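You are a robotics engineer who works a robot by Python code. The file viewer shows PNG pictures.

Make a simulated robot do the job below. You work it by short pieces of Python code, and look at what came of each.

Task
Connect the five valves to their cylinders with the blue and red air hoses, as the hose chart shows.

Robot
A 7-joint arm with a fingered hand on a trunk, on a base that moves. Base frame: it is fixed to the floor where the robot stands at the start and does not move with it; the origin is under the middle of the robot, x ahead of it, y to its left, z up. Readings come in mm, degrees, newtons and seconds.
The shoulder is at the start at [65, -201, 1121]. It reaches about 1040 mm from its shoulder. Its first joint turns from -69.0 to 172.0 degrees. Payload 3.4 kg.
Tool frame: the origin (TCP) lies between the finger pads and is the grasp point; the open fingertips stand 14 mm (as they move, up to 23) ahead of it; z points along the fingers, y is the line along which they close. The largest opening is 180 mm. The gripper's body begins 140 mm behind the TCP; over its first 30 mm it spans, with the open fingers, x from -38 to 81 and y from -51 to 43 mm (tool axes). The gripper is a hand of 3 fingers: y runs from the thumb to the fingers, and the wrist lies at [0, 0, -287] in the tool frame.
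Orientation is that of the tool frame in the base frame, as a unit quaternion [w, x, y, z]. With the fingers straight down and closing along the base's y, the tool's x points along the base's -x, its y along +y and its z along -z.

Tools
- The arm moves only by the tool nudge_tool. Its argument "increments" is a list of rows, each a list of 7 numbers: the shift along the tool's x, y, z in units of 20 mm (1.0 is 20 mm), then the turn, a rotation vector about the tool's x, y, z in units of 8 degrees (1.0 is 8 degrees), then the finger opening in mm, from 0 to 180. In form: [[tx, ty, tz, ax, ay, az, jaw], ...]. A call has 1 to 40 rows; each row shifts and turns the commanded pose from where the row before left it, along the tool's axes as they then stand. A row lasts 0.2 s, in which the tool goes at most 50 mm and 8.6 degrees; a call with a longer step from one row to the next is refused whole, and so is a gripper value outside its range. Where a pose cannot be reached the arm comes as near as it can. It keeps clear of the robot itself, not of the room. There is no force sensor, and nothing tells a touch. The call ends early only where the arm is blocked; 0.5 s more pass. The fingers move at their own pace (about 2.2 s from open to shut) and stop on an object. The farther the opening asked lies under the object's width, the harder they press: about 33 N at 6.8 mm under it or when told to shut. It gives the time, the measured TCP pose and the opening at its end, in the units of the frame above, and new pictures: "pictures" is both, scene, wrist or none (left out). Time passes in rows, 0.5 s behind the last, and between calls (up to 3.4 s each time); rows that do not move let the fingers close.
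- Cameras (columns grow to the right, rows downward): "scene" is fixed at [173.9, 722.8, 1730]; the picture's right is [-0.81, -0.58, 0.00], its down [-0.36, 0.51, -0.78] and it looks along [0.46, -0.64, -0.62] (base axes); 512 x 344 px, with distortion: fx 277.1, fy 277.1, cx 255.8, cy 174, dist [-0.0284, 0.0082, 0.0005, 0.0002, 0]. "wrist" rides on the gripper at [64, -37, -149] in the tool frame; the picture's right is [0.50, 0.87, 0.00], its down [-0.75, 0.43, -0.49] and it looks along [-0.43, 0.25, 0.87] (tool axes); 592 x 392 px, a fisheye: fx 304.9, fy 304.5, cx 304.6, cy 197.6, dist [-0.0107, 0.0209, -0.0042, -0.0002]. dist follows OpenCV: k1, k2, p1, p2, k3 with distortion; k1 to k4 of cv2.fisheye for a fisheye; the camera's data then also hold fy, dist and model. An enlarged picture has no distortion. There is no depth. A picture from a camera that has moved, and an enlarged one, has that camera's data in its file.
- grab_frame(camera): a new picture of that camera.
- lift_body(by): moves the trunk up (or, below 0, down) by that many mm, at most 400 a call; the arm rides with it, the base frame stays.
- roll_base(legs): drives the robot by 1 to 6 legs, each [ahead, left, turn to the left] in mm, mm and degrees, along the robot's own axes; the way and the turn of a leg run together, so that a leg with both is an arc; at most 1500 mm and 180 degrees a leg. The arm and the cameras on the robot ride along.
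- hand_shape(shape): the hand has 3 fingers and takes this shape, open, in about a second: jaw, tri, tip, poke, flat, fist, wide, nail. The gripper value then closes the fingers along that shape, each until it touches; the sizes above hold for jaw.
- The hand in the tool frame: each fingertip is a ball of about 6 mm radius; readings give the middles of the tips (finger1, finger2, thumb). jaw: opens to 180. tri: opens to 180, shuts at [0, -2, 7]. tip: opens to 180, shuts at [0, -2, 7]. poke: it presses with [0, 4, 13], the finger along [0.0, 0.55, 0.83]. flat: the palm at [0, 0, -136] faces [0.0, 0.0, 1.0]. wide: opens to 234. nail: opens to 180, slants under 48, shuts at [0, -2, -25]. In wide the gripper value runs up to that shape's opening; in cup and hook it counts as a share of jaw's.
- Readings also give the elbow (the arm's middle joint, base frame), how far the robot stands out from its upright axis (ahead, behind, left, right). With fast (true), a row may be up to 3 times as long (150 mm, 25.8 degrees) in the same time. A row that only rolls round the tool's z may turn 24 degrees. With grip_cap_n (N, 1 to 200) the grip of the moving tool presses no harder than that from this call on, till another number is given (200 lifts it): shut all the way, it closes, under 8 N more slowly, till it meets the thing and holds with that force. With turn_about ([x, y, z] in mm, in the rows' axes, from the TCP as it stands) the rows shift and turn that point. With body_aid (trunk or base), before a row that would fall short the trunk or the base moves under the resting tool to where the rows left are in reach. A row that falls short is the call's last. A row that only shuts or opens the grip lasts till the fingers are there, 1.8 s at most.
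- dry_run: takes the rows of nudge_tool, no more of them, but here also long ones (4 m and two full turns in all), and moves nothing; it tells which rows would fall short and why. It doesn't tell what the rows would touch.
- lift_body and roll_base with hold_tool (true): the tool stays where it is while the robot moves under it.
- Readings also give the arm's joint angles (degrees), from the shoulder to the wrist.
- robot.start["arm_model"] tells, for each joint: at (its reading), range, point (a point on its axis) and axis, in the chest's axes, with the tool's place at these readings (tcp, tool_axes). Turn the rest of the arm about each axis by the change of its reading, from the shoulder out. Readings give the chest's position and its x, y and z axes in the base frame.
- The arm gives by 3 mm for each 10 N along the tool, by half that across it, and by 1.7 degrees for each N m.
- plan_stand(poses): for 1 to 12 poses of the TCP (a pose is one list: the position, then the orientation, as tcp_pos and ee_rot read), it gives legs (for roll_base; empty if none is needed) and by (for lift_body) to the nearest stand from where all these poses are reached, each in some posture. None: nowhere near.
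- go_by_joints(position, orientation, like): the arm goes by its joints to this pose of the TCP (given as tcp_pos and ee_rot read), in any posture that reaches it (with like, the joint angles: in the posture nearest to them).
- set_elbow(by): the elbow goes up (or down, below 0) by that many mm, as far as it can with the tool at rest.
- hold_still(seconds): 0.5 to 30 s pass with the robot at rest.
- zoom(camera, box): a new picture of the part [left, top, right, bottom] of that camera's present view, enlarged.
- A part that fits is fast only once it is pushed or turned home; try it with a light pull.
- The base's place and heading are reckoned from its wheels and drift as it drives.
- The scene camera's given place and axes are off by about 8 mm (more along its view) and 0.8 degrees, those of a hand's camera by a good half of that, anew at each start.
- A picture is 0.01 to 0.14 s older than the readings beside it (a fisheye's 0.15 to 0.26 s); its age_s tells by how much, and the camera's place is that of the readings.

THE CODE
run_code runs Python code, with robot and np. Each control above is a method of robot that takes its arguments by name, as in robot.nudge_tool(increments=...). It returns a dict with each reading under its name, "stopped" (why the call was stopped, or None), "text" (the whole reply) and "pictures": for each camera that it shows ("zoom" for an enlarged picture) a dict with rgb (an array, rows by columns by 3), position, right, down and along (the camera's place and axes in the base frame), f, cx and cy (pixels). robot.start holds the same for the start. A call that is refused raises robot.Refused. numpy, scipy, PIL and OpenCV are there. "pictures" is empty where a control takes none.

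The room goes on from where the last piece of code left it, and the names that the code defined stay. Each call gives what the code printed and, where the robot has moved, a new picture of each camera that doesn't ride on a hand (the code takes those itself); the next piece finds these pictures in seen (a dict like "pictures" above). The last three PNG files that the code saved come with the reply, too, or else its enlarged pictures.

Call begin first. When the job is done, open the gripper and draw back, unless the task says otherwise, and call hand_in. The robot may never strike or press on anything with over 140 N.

Request:
begin()

```text
The code runs in /workdir/runs/start0.
clock: 0.0
tcp_pos: [263.9, 249.4, 1349.2]
ee_rot: [0.0, 0.0, 1.0, 0.0]
grip_width: 179.6
shape: jaw
fingertips: [[82.2, 48.1, 6.9], [-82.2, 48.0, 5.9], [0.2, -96.9, 6.7]]
joint angles: [167.3, -16.4, -76.6, 51.2, 152.6, -115.1, 1.7]
elbow: [189.3, -62.0, 1457.6]
trunk travel left (down, up): [-229.0, 313.0]
robot x, y, heading: [-0.9, -1.3, -0.0]
stands out: [357.0, 255.0, 306.0, 274.0]
chest position: [47.5, 0.0, 1123.0]
chest axes: [[0.9884, 0.0001, -0.1519], [0.0, 1.0, 0.0004], [0.1519, -0.0003, 0.9884]]
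at 0 s; pictures: scene
```

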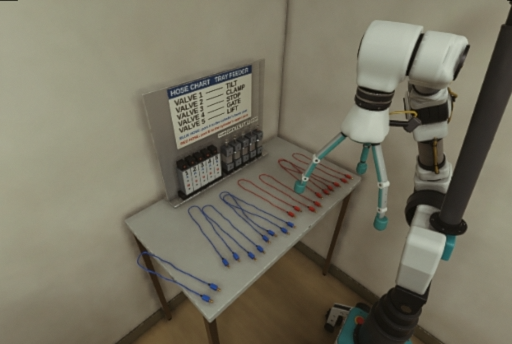

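```python
from PIL import Image
import json
def save(p,name,scale=1):
    im=Image.fromarray(p['rgb'])
    if scale!=1: im=im.resize((int(im.width*scale),int(im.height*scale)),Image.LANCZOS)
    im.save(name)
print({k:(v if k not in('pictures',) else None) for k,v in robot.start.items()})
r=robot.zoom(camera='scene',box=[150,55,275,150]); save(r['pictures']['zoom'],'a.png')
r=robot.zoom(camera='scene',box=[165,120,275,210]); save(r['pictures']['zoom'],'b.png')
r=robot.zoom(camera='scene',box=[120,130,380,330]); save(r['pictures']['zoom'],'c.png')
print({k:v for k,v in r['pictures']['zoom'].items() if k!='rgb'}, r['pictures']['zoom']['rgb'].shape)
```

```text
{'stopped': None, 'text': 'clock: 0.0\ntcp_pos: [263.9, 249.4, 1349.2]\nee_rot: [0.0, 0.0, 1.0, 0.0]\ngrip_width: 179.6\nshape: jaw\nfingertips: [[82.2, 48.1, 6.9], [-82.2, 48.0, 5.9], [0.2, -96.9, 6.7]]\njoint angles: [167.3, -16.4, -76.6, 51.2, 152.6, -115.1, 1.7]\nelbow: [189.3, -62.0, 1457.6]\ntrunk travel left (down, up): [-229.0, 313.0]\nrobot x, y, heading: [-0.9, -1.3, -0.0]\nstands out: [357.0, 255.0, 306.0, 274.0]\nchest position: [47.5, 0.0, 1123.0]\nchest axes: [[0.9884, 0.0001, -0.1519], [0.0, 1.0, 0.0004], [0.1519, -0.0003, 0.9884]]', 'clock': 0.0, 'tcp_pos': [263.9, 249.4, 1349.2], 'ee_rot': [0.0, 0.0, 1.0, 0.0], 'grip_width': 179.6, 'shape': 'jaw', 'fingertips': [[82.2, 48.1, 6.9], [-82.2, 48.0, 5.9], [0.2, -96.9, 6.7]], 'joint angles': [167.3, -16.4, -76.6, 51.2, 152.6, -115.1, 1.7], 'elbow': [189.3, -62.0, 1457.6], 'trunk travel left (down, up)': [-229.0, 313.0], 'robot x, y, heading': [-0.9, -1.3, -0.0], 'stands out': [357.0, 255.0, 306.0, 274.0], 'chest position': [47.5, 0.0, 1123.0], 'chest axes': [[0.9884, 0.0001, -0.1519], [0.0, 1.0, 0.0004], [0.1519, -0.0003, 0.9884]], 'pictures': None, 'arm_model':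 {'at': [167.28, -16.37, -76.62, 51.22, 152.61, -115.12, 1.7], 'range': [[-66.0, 170.0], [-23.0, 147.0], [-147.0, 147.0], [2.0, 144.0], [-164.0, 164.0], [-115.0, 115.0], [-172.0, 172.0]], 'point': [[17.3, -125.7, 0.3], [17.3, -200.6, 0.4], [41.4, -168.0, 108.4], [88.6, -62.1, 353.7], [89.2, 29.0, 428.9], [132.6, 249.4, 539.8], [141.0, 249.5, 485.4]], 'axis': [[-0.0001, -1.0, 0.0003], [0.976, -0.0001, -0.218], [0.2091, 0.2821, 0.9363], [-0.9353, -0.2219, 0.2757], [-0.0916, 0.9043, 0.4169], [0.9877, 0.0292, 0.1536], [0.1537, 0.0016, -0.9881]], 'slides': [False, False, False, False, False, False, False], 'tcp': [176.7, 249.8, 256.0], 'tool_axes': [[-0.9881, 0.0004, -0.1537], [0.0002, 1.0, 0.0017], [0.1537, 0.0016, -0.9881]]}}
{'position': array([ 173.9,  722.8, 1730. ]), 'right': array([-0.8122, -0.5833,  0.    ]), 'down': array([-0.3634,  0.5059, -0.7823]), 'along': array([ 0.4563, -0.6354, -0.6229]), 'f': 473.4, 'cx': 266.1, 'cy': 75.6, 'age_s': 0.037} (346, 512, 3)
at 0 s; pictures: a.png, b.png, c.png
```

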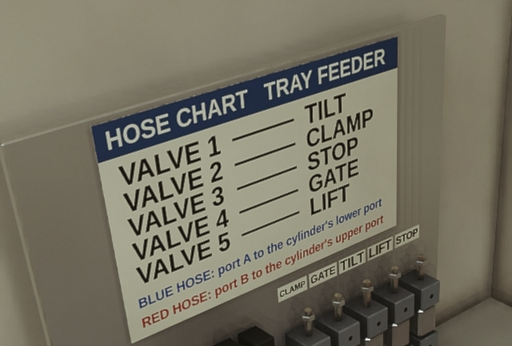

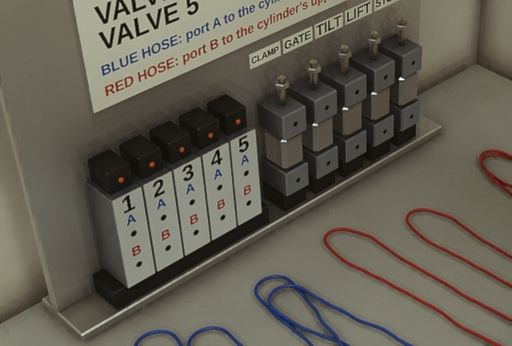

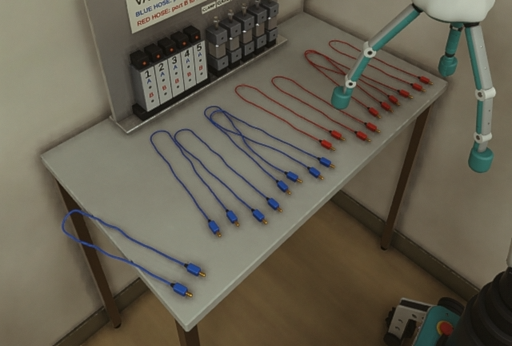

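```python
r=robot.zoom(camera='scene',box=[170,265,240,312]); save(r['pictures']['zoom'],'a.png',2)
r=robot.zoom(camera='scene',box=[215,210,300,270]); save(r['pictures']['zoom'],'b.png',2)
r=robot.zoom(camera='scene',box=[275,150,365,220]); save(r['pictures']['zoom'],'c.png',2)
```

```text
at 0 s; pictures: a.png, b.png, c.png
```

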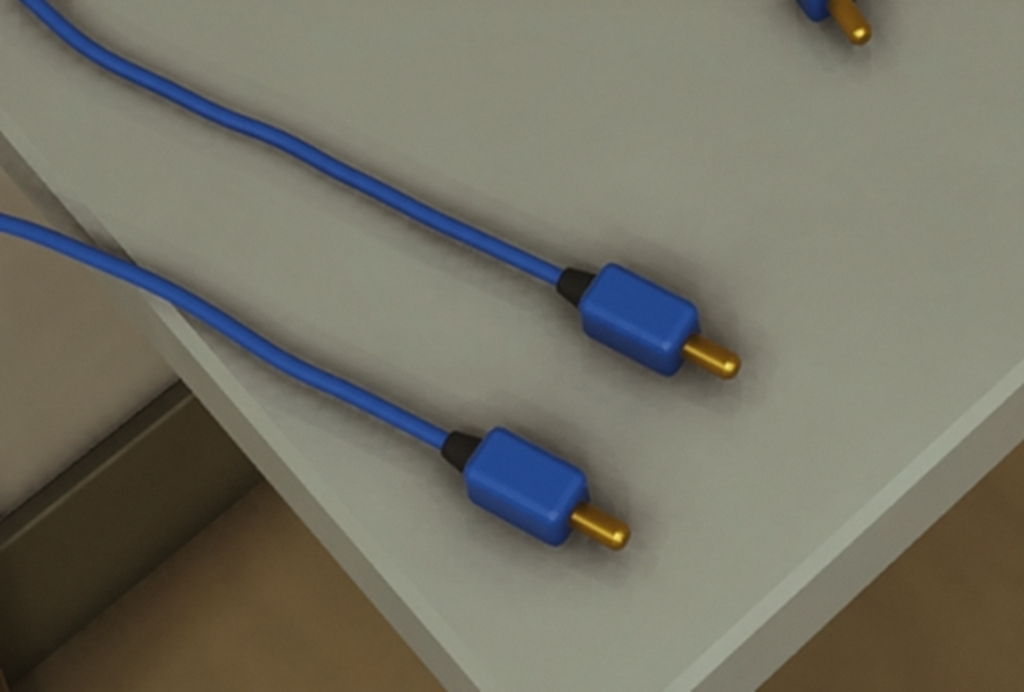

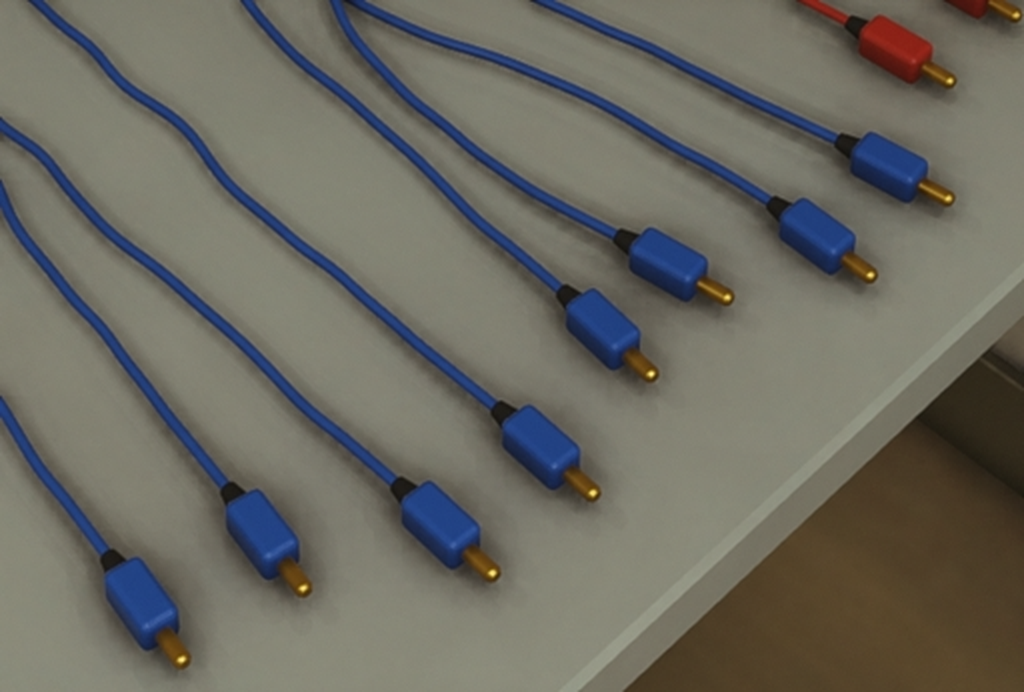

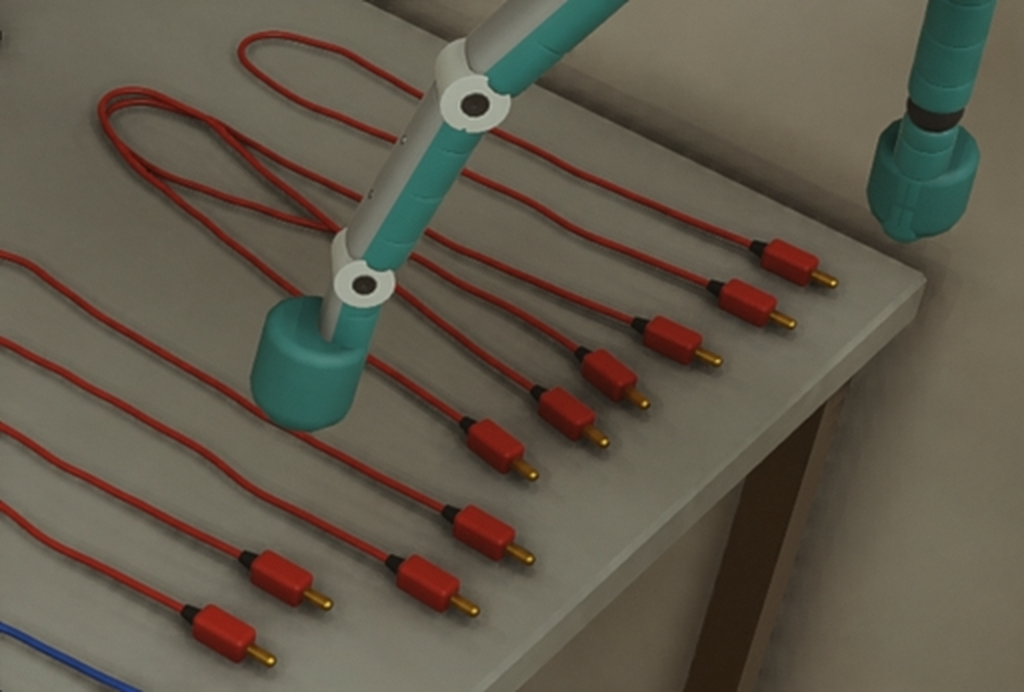

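```python
r=robot.grab_frame(camera='wrist'); p=r['pictures']['wrist']; save(p,'a.png',2)
print({k:v for k,v in p.items() if k!='rgb'})
print(r['text'])
r=robot.grab_frame(camera='scene'); p=r['pictures']['scene']; save(p,'b.png',2)
print({k:v for k,v in p.items() if k!='rgb'})
```

```text
{'position': array([ 200.1,  213.3, 1496.7]), 'right': array([-0.4991,  0.8665,  0.0042]), 'down': array([0.7554, 0.4327, 0.4922]), 'along': array([ 0.4247,  0.2488, -0.8705]), 'f': 304.9, 'cx': 304.6, 'cy': 197.6, 'fy': 304.5, 'dist': array([-0.0107,  0.0209, -0.0042, -0.0002]), 'model': 'fisheye', 'age_s': 0.244}
taken
{'position': array([ 173.9,  722.8, 1730. ]), 'right': array([-0.8122, -0.5833,  0.    ]), 'down': array([-0.3634,  0.5059, -0.7823]), 'along': array([ 0.4563, -0.6354, -0.6229]), 'f': 277.1, 'cx': 255.8, 'cy': 174.0, 'fy': 277.1, 'dist': array([-0.0284,  0.0082,  0.0005,  0.0002,  0.    ]), 'model': 'radial', 'age_s': 0.037}
at 0 s; pictures: a.png, b.png
```

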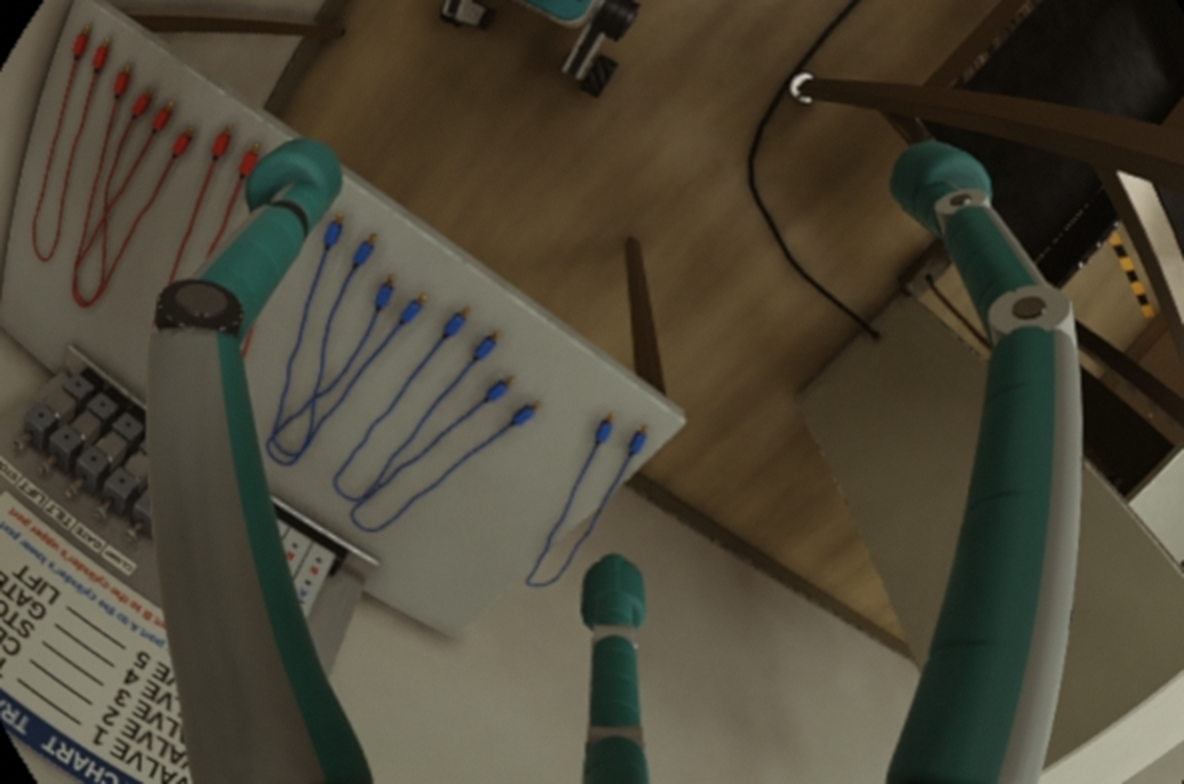

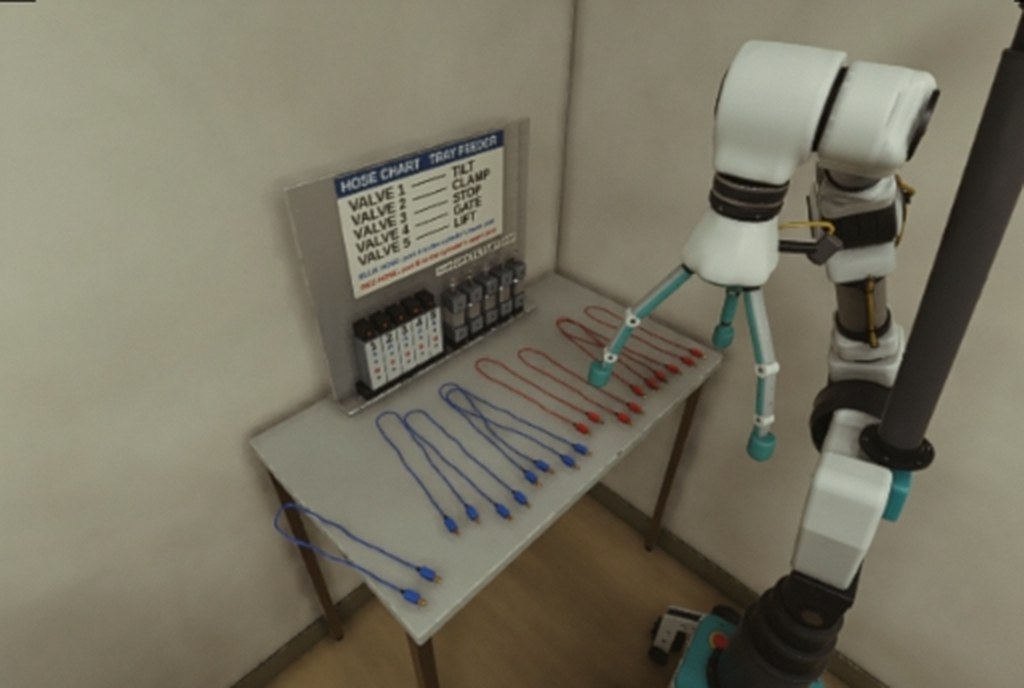

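```python
import cv2
from scipy.spatial.transform import Rotation as Rot
np.set_printoptions(precision=2,suppress=True,linewidth=160)
def camR(p): 
    M=np.array([p['right'],p['down'],p['along']],float).T
    U,S,Vt=np.linalg.svd(M); return U@Vt
def Kof(p): return np.array([[p['f'],0,p['cx']],[0,p.get('fy',p['f']),p['cy']],[0,0,1.]])
def ray_cam(p,uv):
    uv=np.array(uv,float).reshape(-1,1,2); K=Kof(p)
    if p.get('model')=='fisheye': n=cv2.fisheye.undistortPoints(uv,K,np.array(p['dist'],float))
    elif p.get('dist') is not None: n=cv2.undistortPoints(uv,K,np.array(p['dist'],float))
    else: n=cv2.undistortPoints(uv,K,None)
    n=n.reshape(-1,2); d=np.c_[n,np.ones(len(n))]; return d/np.linalg.norm(d,axis=1)[:,None]
def ray(p,uv):
    d=ray_cam(p,uv)@camR(p).T
    return np.array(p['position'],float),(d[0] if len(d)==1 else d)
def proj(p,X):
    X=np.array(X,float).reshape(-1,3); c=(X-p['position'])@camR(p); K=Kof(p)
    if p.get('model')=='fisheye': u,_=cv2.fisheye.projectPoints(c.reshape(-1,1,3),np.zeros(3),np.zeros(3),K,np.array(p['dist'],float))
    else: u,_=cv2.projectPoints(c.reshape(-1,1,3),np.zeros(3),np.zeros(3),K,None if p.get('dist') is None else np.array(p['dist'],float))
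    u=u.reshape(-1,2); return u[0] if len(u)==1 else u
def tri(rays):
    A=np.zeros((3,3));b=np.zeros(3)
    for o,d in rays:
        P=np.eye(3)-np.outer(d,d);A+=P;b+=P@o
    X=np.linalg.solve(A,b)
    return X,[float(np.linalg.norm(np.cross(X-o,d))) for o,d in rays]
def onz(p,uv,z):
    o,d=ray(p,uv); 
    if d.ndim==1: return o+d*(z-o[2])/d[2]
    return o+d*((z-o[2])/d[:,2])[:,None]
def onx(p,uv,x):
    o,d=ray(p,uv); 
    if d.ndim==1: return o+d*(x-o[0])/d[0]
    return o+d*((x-o[0])/d[:,0])[:,None]
W0=robot.grab_frame(camera='wrist')['pictures']['wrist']; S0=robot.grab_frame(camera='scene')['pictures']['scene']
def h(a): return (np.array(a,float)+0.5)/2-0.5
for name,a,b in [('corner',(420,641),(686,420)),('plug1',(412,597),(638,441)),('plug2',(428,574),(603,431)),('plug3',(450,525),(523,414)),('b10',(581,450),(332,234)),('r10',(696,353),(80,45)),('farcorner',(249,440),(455,640)),('foot',(349,415),(379,563))]:
    print(name,tri([ray(S0,h(a)),ray(W0,h(b))]))
```

```text
corner (array([503.69, 497.45, 853.86]), [6.459516642387652, 6.459516642387733])
plug1 (array([556.07, 457.48, 864.27]), [7.650440606471437, 7.650440606471664])
plug2 (array([564.03, 412.32, 863.01]), [6.325533240000839, 6.325533240000947])
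plug3 (array([598.41, 316.12, 854.38]), [7.7288017926503, 7.728801792650314])
b10 (array([504.21,   6.05, 833.05]), [7.119396545091757, 7.119396545091954])
r10 (array([ 449.73, -564.81,  743.71]), [10.81951593603203, 10.819515936031992])
farcorner (array([1081.53,  407.76,  851.92]), [5.101313927447734, 5.10131392744772])
foot (array([968.21, 232.29, 849.7 ]), [5.122381192824572, 5.1223811928247])
at 0 s; pictures: none, as the robot has not moved
```

```python
ST={}
def upd(r):
    if 'tcp_pos' in r:
        ST.update({k:v for k,v in r.items() if k not in('pictures',)})
    return r
upd(robot.start)
def q2R(q): return Rot.from_quat([q[1],q[2],q[3],q[0]]).as_matrix()
def R2q(R): 
    q=Rot.from_matrix(R).as_quat(); return [float(q[3]),float(q[0]),float(q[1]),float(q[2])]
def cur(): return np.array(ST['tcp_pos'],float),q2R(ST['ee_rot'])
for n,a in [('corner',(420,641)),('far',(249,440)),('rightnear',(722,355)),('rightfar',(553,272)),('foot',(349,415)),('foot2',(535,307))]:
    print(n,onz(S0,h(a),850))
r=upd(robot.nudge_tool(increments=[[0,0,0,0,0,0,20]]*3,pictures='both')); print(r['text'])
save(r['pictures']['wrist'],'a.png',2)
uv=proj(S0,r['tcp_pos']);print(uv)
r=robot.zoom(camera='scene',box=[uv[0]-70,uv[1]-80,uv[0]+70,uv[1]+20]); save(r['pictures']['zoom'],'b.png',2)
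```

```text
corner [512.06 495.17 850.  ]
far [1090.57  404.24  850.  ]
rightnear [ 373.42 -462.4   850.  ]
rightfar [ 937.19 -556.46  850.  ]
foot [974.54 228.93 850.  ]
foot2 [ 875.61 -364.79  850.  ]
clock: 3.9
tcp_pos: [262.3, 248.5, 1349.8]
ee_rot: [-0.001, 0.0, 1.0, 0.0]
grip_width: 20.4
shape: jaw
fingertips: [[14.1, 7.1, 6.9], [-13.7, 7.6, 7.7], [-0.4, -15.5, 7.4]]
joint angles: [167.4, -16.5, -76.4, 51.0, 152.7, -115.3, 1.8]
elbow: [186.9, -61.4, 1460.1]
joints allow a turn about the tool's z of: [170.0, -170.0]
trunk travel left (down, up): [-229.0, 313.0]
robot x, y, heading: [-0.9, -1.3, -0.0]
stands out: [325.0, 255.0, 292.0, 274.0]
chest position: [47.6, 0.0, 1123.0]
chest axes: [[0.9884, 0.0001, -0.1519], [0.0, 1.0, 0.0004], [0.1519, -0.0003, 0.9884]]
[353.6  186.12]
at 4 s; pictures: scene, a.png, b.png
```

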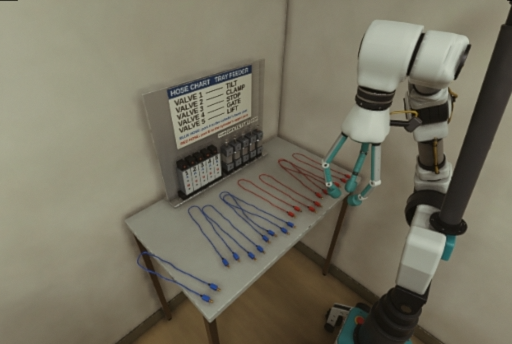

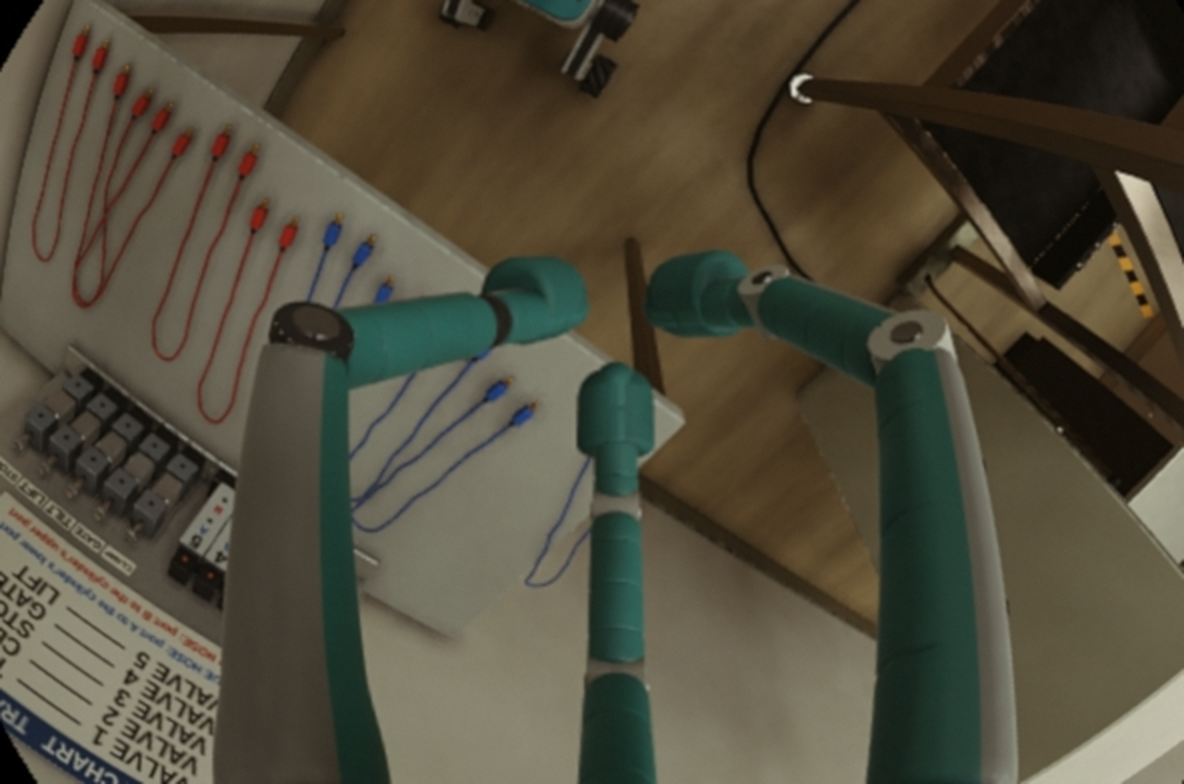

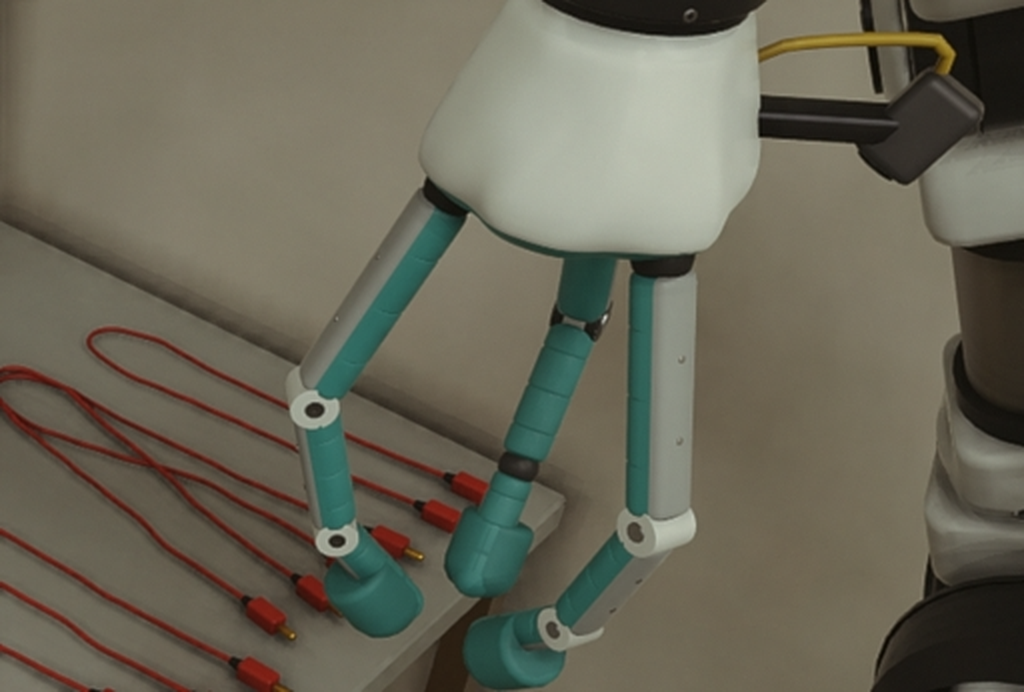

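```python
ims=[];ims2=[]
for sh in ['tip','nail','tri']:
    r=upd(robot.hand_shape(shape=sh))
    for g in [30,10]:
        r=upd(robot.nudge_tool(increments=[[0,0,0,0,0,0,g]]*4))
        print(sh,g,r['grip_width'],r['fingertips'],r['tcp_pos'])
        z=robot.zoom(camera='scene',box=[315,140,395,215])['pictures']['zoom']['rgb']
        ims.append(cv2.resize(z,(400,375)))
        z=robot.zoom(camera='wrist',box=[200,90,420,270])['pictures']['zoom']['rgb']
        ims2.append(cv2.resize(z,(440,360)))
def grid(ims,n):
    hh=max(i.shape[0] for i in ims); ww=max(i.shape[1] for i in ims)
    rows=(len(ims)+n-1)//n; G=np.zeros((rows*hh,n*ww,3),np.uint8)
    for k,i in enumerate(ims): G[(k//n)*hh:(k//n)*hh+i.shape[0],(k%n)*ww:(k%n)*ww+i.shape[1]]=i
    return G
o=[0,2,4,1,3,5]
Image.fromarray(grid([ims[i] for i in o],3)).save('a.png');Image.fromarray(grid([ims2[i] for i in o],3)).save('b.png')
```

```text
tip 30 28.6 [[18.6, 9.8, 8.2], [-17.9, 10.0, 8.3], [0.1, -21.4, 7.2]] [262.0, 248.4, 1350.0]
tip 10 9.9 [[9.4, 6.0, 6.6], [-9.2, 6.4, 7.2], [0.4, -10.9, 7.9]] [262.0, 248.4, 1350.0]
nail 30 31.0 [[19.0, 10.5, -24.8], [-19.6, 10.9, -25.0], [-0.5, -22.4, -25.1]] [262.0, 248.4, 1350.0]
nail 10 9.9 [[9.5, 5.9, -24.6], [-10.1, 6.2, -24.9], [0.0, -10.8, -25.6]] [262.0, 248.4, 1350.0]
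tri 30 29.2 [[18.5, 10.2, 6.4], [-17.8, 10.0, 7.7], [1.0, -21.9, 6.3]] [262.0, 248.4, 1350.0]
tri 10 9.5 [[10.4, 5.0, 8.4], [-9.9, 6.0, 6.6], [-1.0, -9.9, 7.5]] [262.0, 248.4, 1350.0]
at 21 s; pictures: scene, a.png, b.png
```

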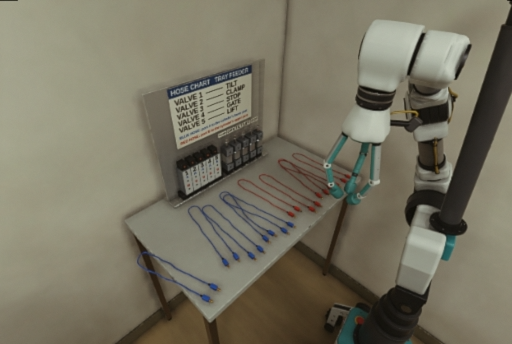

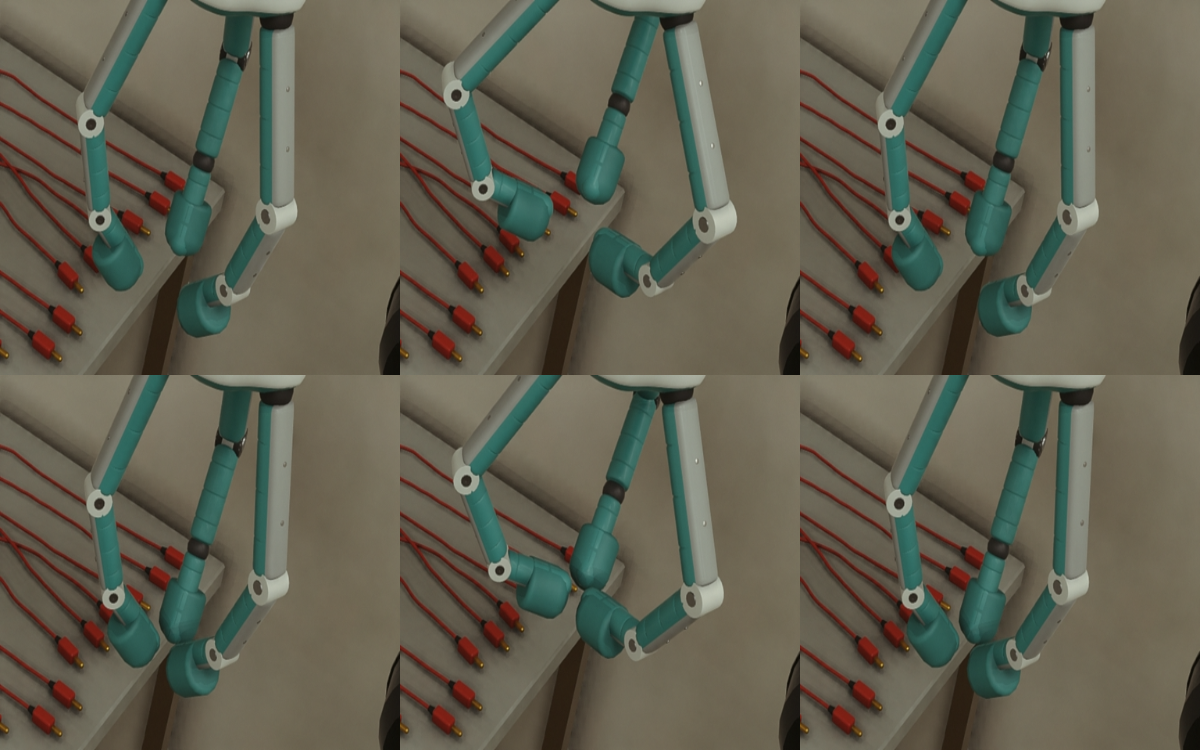

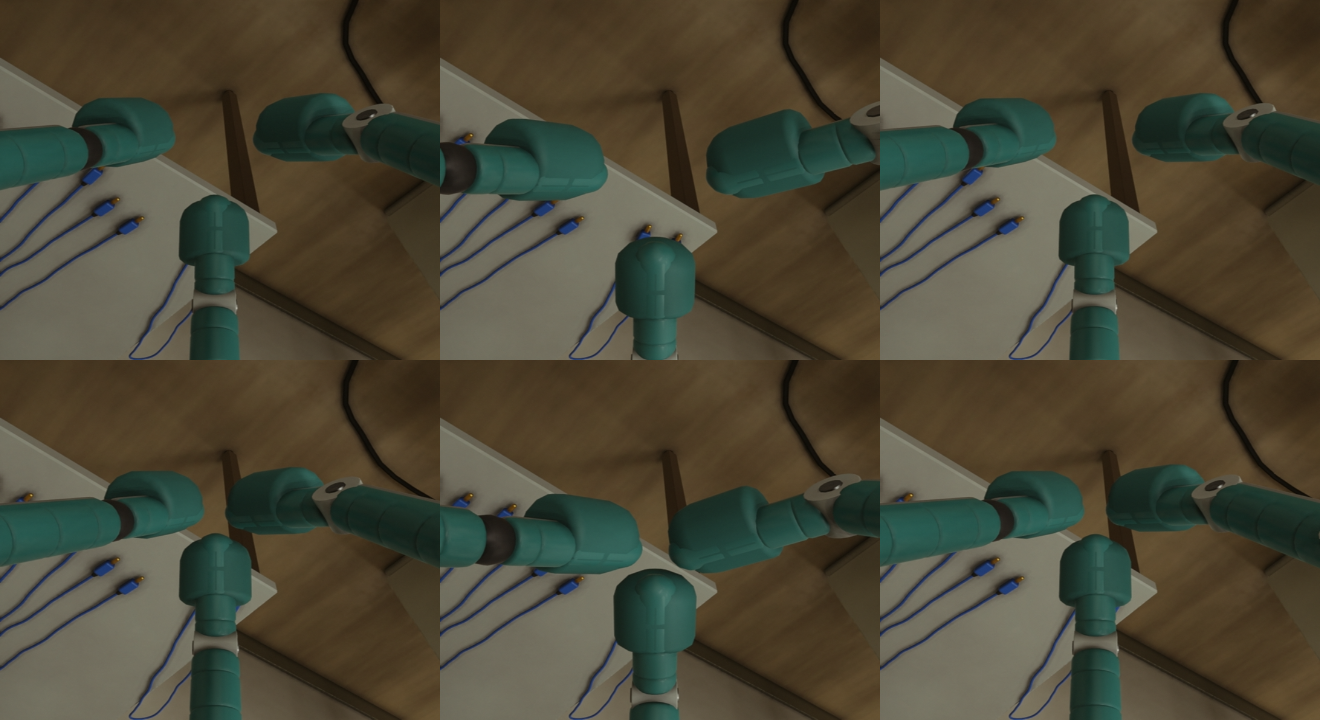

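```python
CMD={}
def sync():
    p,R=cur(); CMD['p']=p;CMD['R']=R
sync(); CMD['g']=180
def rows_to(p0,R0,p1,R1,g,step=30,astep=6,nmin=1):
    p1=np.array(p1,float); rv=Rot.from_matrix(R0.T@R1).as_rotvec()
    n=int(max(nmin,np.ceil(np.linalg.norm(p1-p0)/step-1e-9),np.ceil(np.degrees(np.linalg.norm(rv))/astep-1e-9)))
    rows=[];R=R0.copy();dR=Rot.from_rotvec(rv/n).as_matrix()
    for k in range(n):
        t=R.T@((p1-p0)/n)
        rows.append([*(t/20).tolist(),*(np.degrees(rv/n)/8).tolist(),float(g)]);R=R@dR
    return rows
def path_rows(wps,g,step=30,astep=6):
    p,R=CMD['p'],CMD['R'];rows=[]
    for (p1,R1) in wps:
        rows+=rows_to(p,R,p1,R1,g,step,astep);p,R=np.array(p1,float),R1
    return rows
def perr():
    p,R=cur(); return p-CMD['p'],np.degrees(Rot.from_matrix(R@CMD['R'].T).as_rotvec())
def run_rows(rows,pictures=None,**kw):
    r=None
    for i in range(0,len(rows),40):
        ch=rows[i:i+40]
        a=dict(increments=ch,**kw)
        if pictures and i+40>=len(rows): a['pictures']=pictures
        r=upd(robot.nudge_tool(**a))
        for row in ch:
            CMD['p']=CMD['p']+CMD['R']@(np.array(row[:3])*20); CMD['R']=CMD['R']@Rot.from_rotvec(np.radians(np.array(row[3:6])*8)).as_matrix(); CMD['g']=row[6]
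        if r['stopped']:
            print('STOPPED',r['stopped'],perr()); sync(); raise RuntimeError('stopped: '+r['text'])
    return r
def move(p=None,R=None,g=None,step=30,astep=6,pictures=None,**kw):
    if p is None:p=CMD['p']
    if R is None:R=CMD['R']
    if g is None:g=CMD['g']
    return run_rows(path_rows([(p,R)],g,step,astep),pictures,**kw)
def dry(wps,g=None):
    rows=path_rows(wps,CMD['g'] if g is None else g,step=1000,astep=170)
    return robot.dry_run(increments=rows)
def Rz(a): return Rot.from_euler('z',a,degrees=True).as_matrix()
def Ry(a): return Rot.from_euler('y',a,degrees=True).as_matrix()
def Rx(a): return Rot.from_euler('x',a,degrees=True).as_matrix()
RD=np.diag([-1.,1,-1])
r=upd(robot.hand_shape(shape='jaw'))
print(dry([([480,100,1150],RD)])['text'])
print(dry([([480,100,1200],RD),([650,0,1050],Ry(-40)@RD)])['text'])
```

```text
every row is in reach
fingertips at the last pose, as now bent (base frame): [[398.0, 149.0, 1141.0], [564.0, 149.0, 1142.0], [481.0, 5.0, 1142.0]]
every row is in reach
fingertips at the last pose, as now bent (base frame): [[593.0, 49.0, 990.0], [720.0, 49.0, 1097.0], [656.0, -95.0, 1045.0]]
at 21 s; pictures: scene
```

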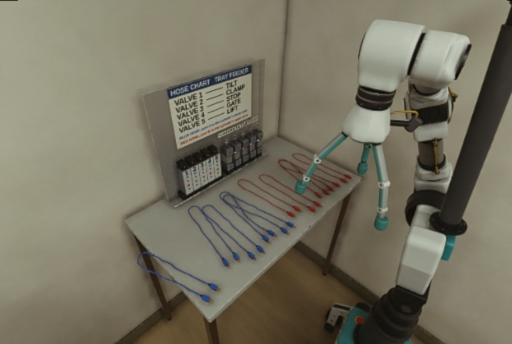

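```python
CMD['p']=np.array([262.0,248.4,1350.0]);CMD['R']=RD.copy()
VIEWS=[]
def snap(name=None,scale=2,wait=0):
    if wait: upd(robot.hold_still(seconds=wait))
    r=robot.grab_frame(camera='wrist');p=r['pictures']['wrist']
    p=dict(p);p['tcp'],p['R']=cur();p['tips']=np.array(ST['fingertips']);p['cmd']=(CMD['p'].copy(),CMD['R'].copy());p['joints']=ST['joint angles']
    VIEWS.append(p)
    if name: save(p,name,scale)
    return p
r=move([480,100,1150],RD,180);print(r['text'],perr())
p=snap('a.png',wait=0.5)
print(p['R'].T@(p['position']-p['tcp']), p['R'].T@camR(p))
```

```text
clock: 24.6
tcp_pos: [480.9, 99.3, 1146.6]
ee_rot: [-0.001, 0.0, 1.0, 0.001]
grip_width: 180.1
shape: jaw
fingertips: [[82.9, 47.8, 8.5], [-83.2, 48.5, 8.1], [0.4, -96.8, 6.8]]
joint angles: [137.8, 10.6, -86.0, 92.4, 129.2, -98.2, -3.9]
elbow: [360.9, -239.5, 1363.1]
joints allow a turn about the tool's z of: [200.0, -170.0]
trunk travel left (down, up): [-229.0, 313.0]
robot x, y, heading: [-0.9, -1.3, -0.0]
stands out: [573.0, 255.0, 235.0, 305.0]
chest position: [48.5, -1.7, 1122.9]
chest axes: [[0.9881, 0.0003, -0.1538], [0.0, 1.0, 0.002], [0.1538, -0.0019, 0.9881]] (array([ 0.9, -0.7, -3.4]), array([0.11, 0.11, 0.  ]))
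[  63.9   -36.6  -148.65] [[ 0.5  -0.75 -0.43]
 [ 0.87  0.43  0.25]
 [ 0.   -0.49  0.87]]
at 25 s; pictures: scene, a.png
```

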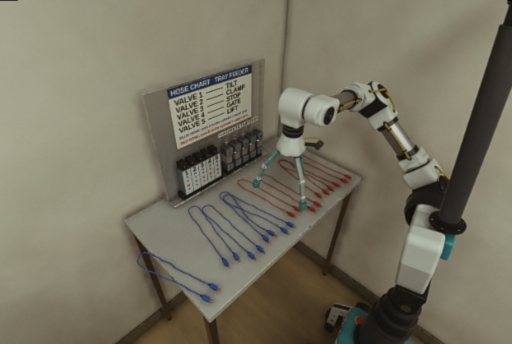

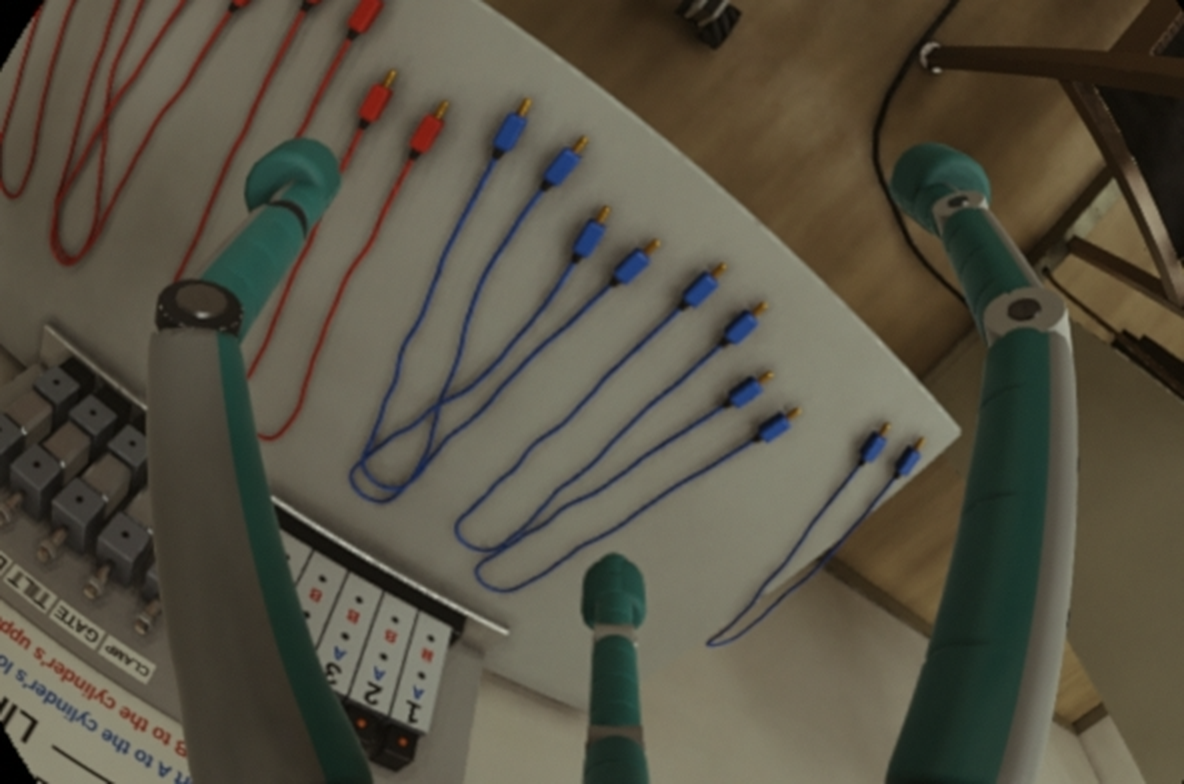

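```python
def Rt(yaw,tilt,roll):
    # tool z tilted by 'tilt' from straight down toward heading yaw; roll about tool z
    return Rz(yaw)@Ry(-tilt)@RD@Rz(roll)
wps=[([700,60,1030],Rt(-9,30,30)),([690,-170,1030],Rt(-9,30,30))]
print(dry(wps)['text'])
r=move(*wps[0]);print(perr(),r['joint angles']);p=snap('a.png',wait=0.5)
r=move(*wps[1]);print(perr(),r['joint angles']);p=snap('b.png',wait=0.5)
```

```text
every row is in reach
fingertips at the last pose, as now bent (base frame): [[667.0, -81.0, 997.0], [777.0, -183.0, 1069.0], [640.0, -246.0, 997.0]]
(array([ 1.8,  0.5, -0.9]), array([ 0.16, -0.01,  0.22])) [133.1, 10.6, -110.8, 97.9, 91.4, -74.0, 34.0]
STOPPED stopped in row 8: the arm was blocked; the commanded pose is now the measured one (array([ 0.7, 21.9, -1.9]), array([ 0.16, -0.01,  0.22]))
Traceback (most recent call last):
  File "code9", line 8, in <module>
    r=move(*wps[1]);print(perr(),r['joint angles']);p=snap('b.png',wait=0.5)
  File "code7", line 37, in move
    return run_rows(path_rows([(p,R)],g,step,astep),pictures,**kw)
  File "code7", line 31, in run_rows
    print('STOPPED',r['stopped'],perr()); sync(); raise RuntimeError('stopped: '+r['text'])
                                                  ^^^^^^^^^^^^^^^^^^^^^^^^^^^^^^^^^^^^^^^^^
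RuntimeError: stopped: clock: 30.7
tcp_pos: [690.7, -148.1, 1028.1]
ee_rot: [0.254, 0.321, 0.911, 0.049]
grip_width: 180.1
shape: jaw
fingertips: [[82.9, 47.8, 8.5], [-83.2, 48.5, 8.1], [0.4, -96.8, 6.8]]
joint angles: [136.8, 38.5, -116.7, 115.1, 85.6, -72.0, 23.8]
elbow: [325.5, -416.1, 1307.3]
joints allow a turn about the tool's z of: [150.0, -190.0]
trunk travel left (down, up): [-230.0, 313.0]
robot x, y, heading: [-0.9, -1.3, -0.0]
stands out: [786.0, 255.0, 235.0, 501.0]
chest position: [48.6, -2.6, 1122.8]
chest axes: [[0.9882, 0.0002, -0.1529], [0.0002, 1.0, 0.0026], [0.1529, -0.0026, 0.9882]]
stopped in row 8: the arm was blocked; the commanded pose is now the measured one
at 31 s; pictures: scene, a.png
```

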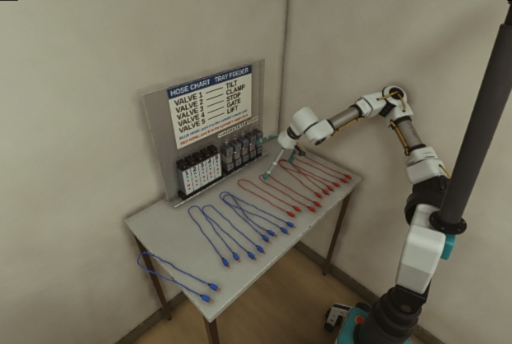

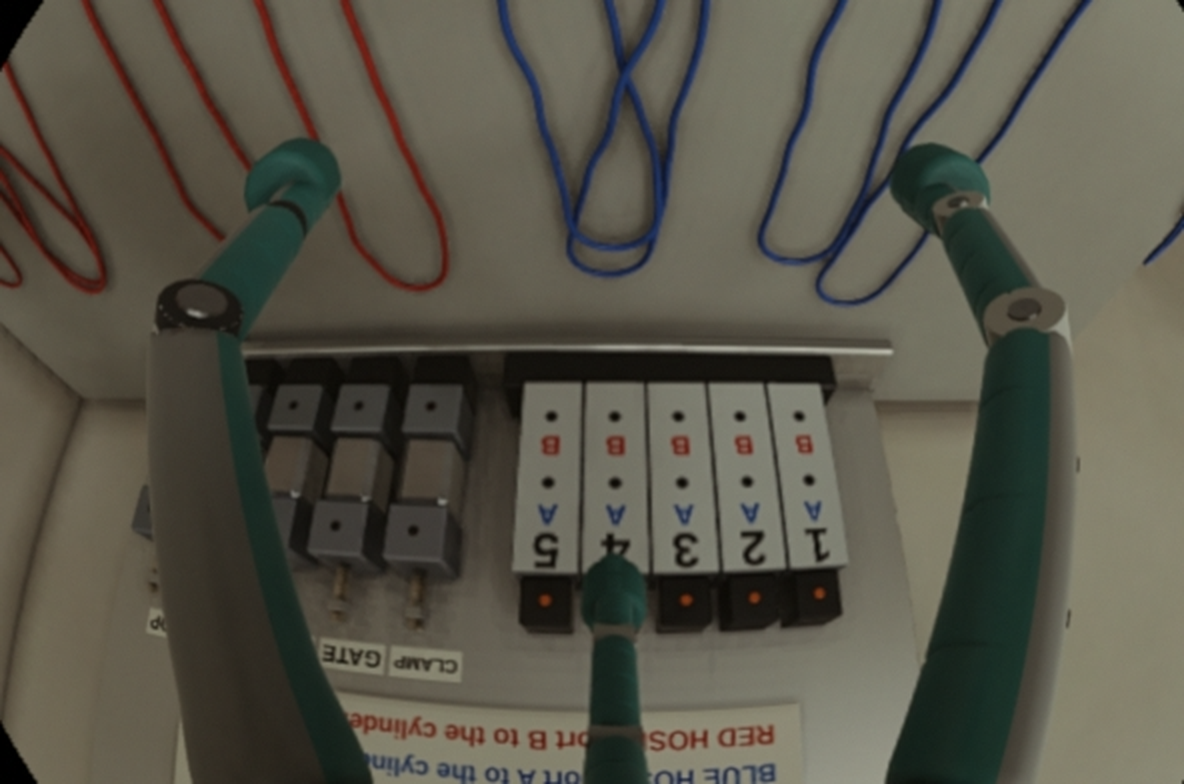

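```python
z=robot.zoom(camera='scene',box=[250,200,450,344])['pictures']['zoom'];save(z,'a.png',2);Z1=z
z=robot.zoom(camera='scene',box=[340,60,460,160])['pictures']['zoom'];save(z,'b.png',2)
for a in [(590,490),(650,540),(735,608),(870,684)]:
    print(onz(S0,h(a),0),onz(S0,h(a),70))
p=snap('c.png')
```

```text
[ 697.26 -513.51    0.  ] [ 676.09 -463.48   70.  ]
[ 420.04 -448.71    0.  ] [ 410.08 -401.31   70.  ]
[  95.53 -380.94    0.  ] [  98.7  -336.28   70.  ]
[-297.04 -385.14    0.  ] [-277.98 -340.31   70.  ]
at 31 s; pictures: a.png, b.png, c.png
```

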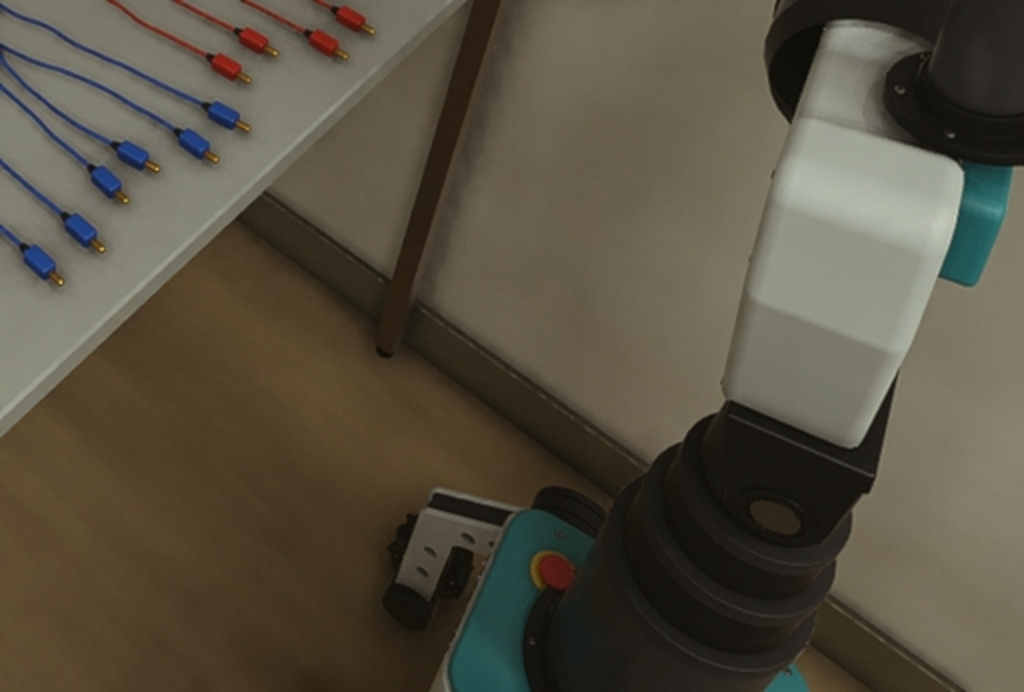

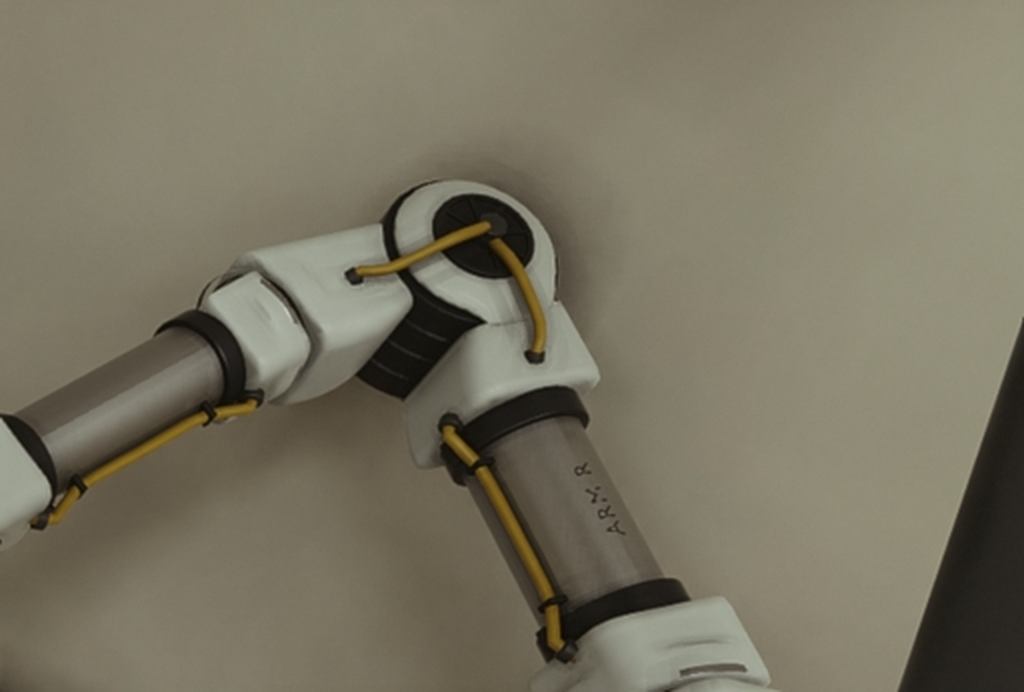

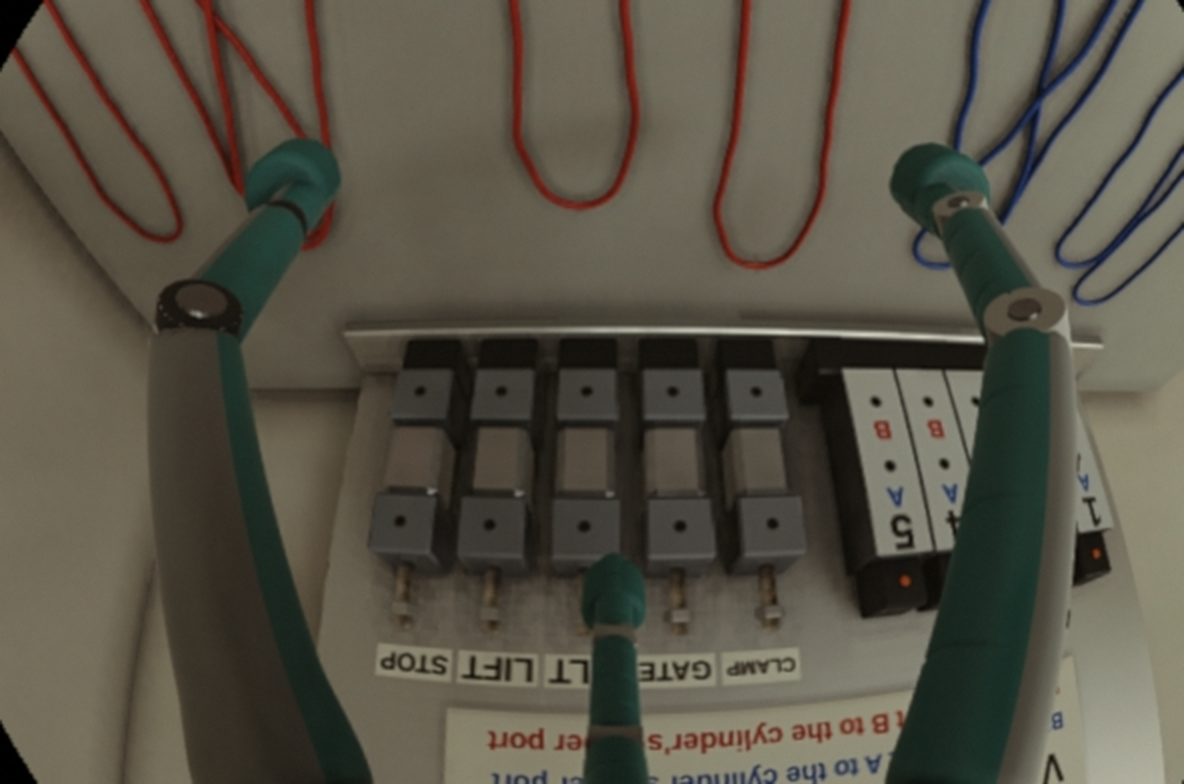

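```python
WALL=dict(p=np.array([325.,-502.]),n=np.array([np.sin(np.radians(9)),np.cos(np.radians(9))]))
def wall_d(X): return float((np.array(X)[:2]-WALL['p'])@WALL['n'])
CMD['R']=Rt(-9,30,30) if False else CMD['R']
r=move([700,-30,1040],Rt(-9,30,30),step=20);print(perr(),r['elbow'],wall_d(r['elbow']),r['stands out'])
p=snap('a.png',wait=0.5)
print(onz(W0,h((800,88)),0),onz(W0,h((800,390)),0),onz(W0,h((900,290)),0), onz(W0,h((655,400)),0))
print(tri([ray(W0,h((803,88))),ray(VIEWS[0],h((932,57)))]))
```

```text
(array([ 0.5,  0.5, -1.2]), array([0.1 , 0.13, 0.2 ])) [367.9, -320.9, 1326.4] 185.58139703200538 [796.0, 255.0, 235.0, 397.0]
[-43.27 613.14   0.  ] [ 638.88 1111.48    0.  ] [ 231.38 1176.41    0.  ] [878.56 759.63   0.  ]
(array([-49.31, 621.54,  -8.34]), [0.19215920396057137, 0.1921592039603068])
at 33 s; pictures: scene, a.png
```

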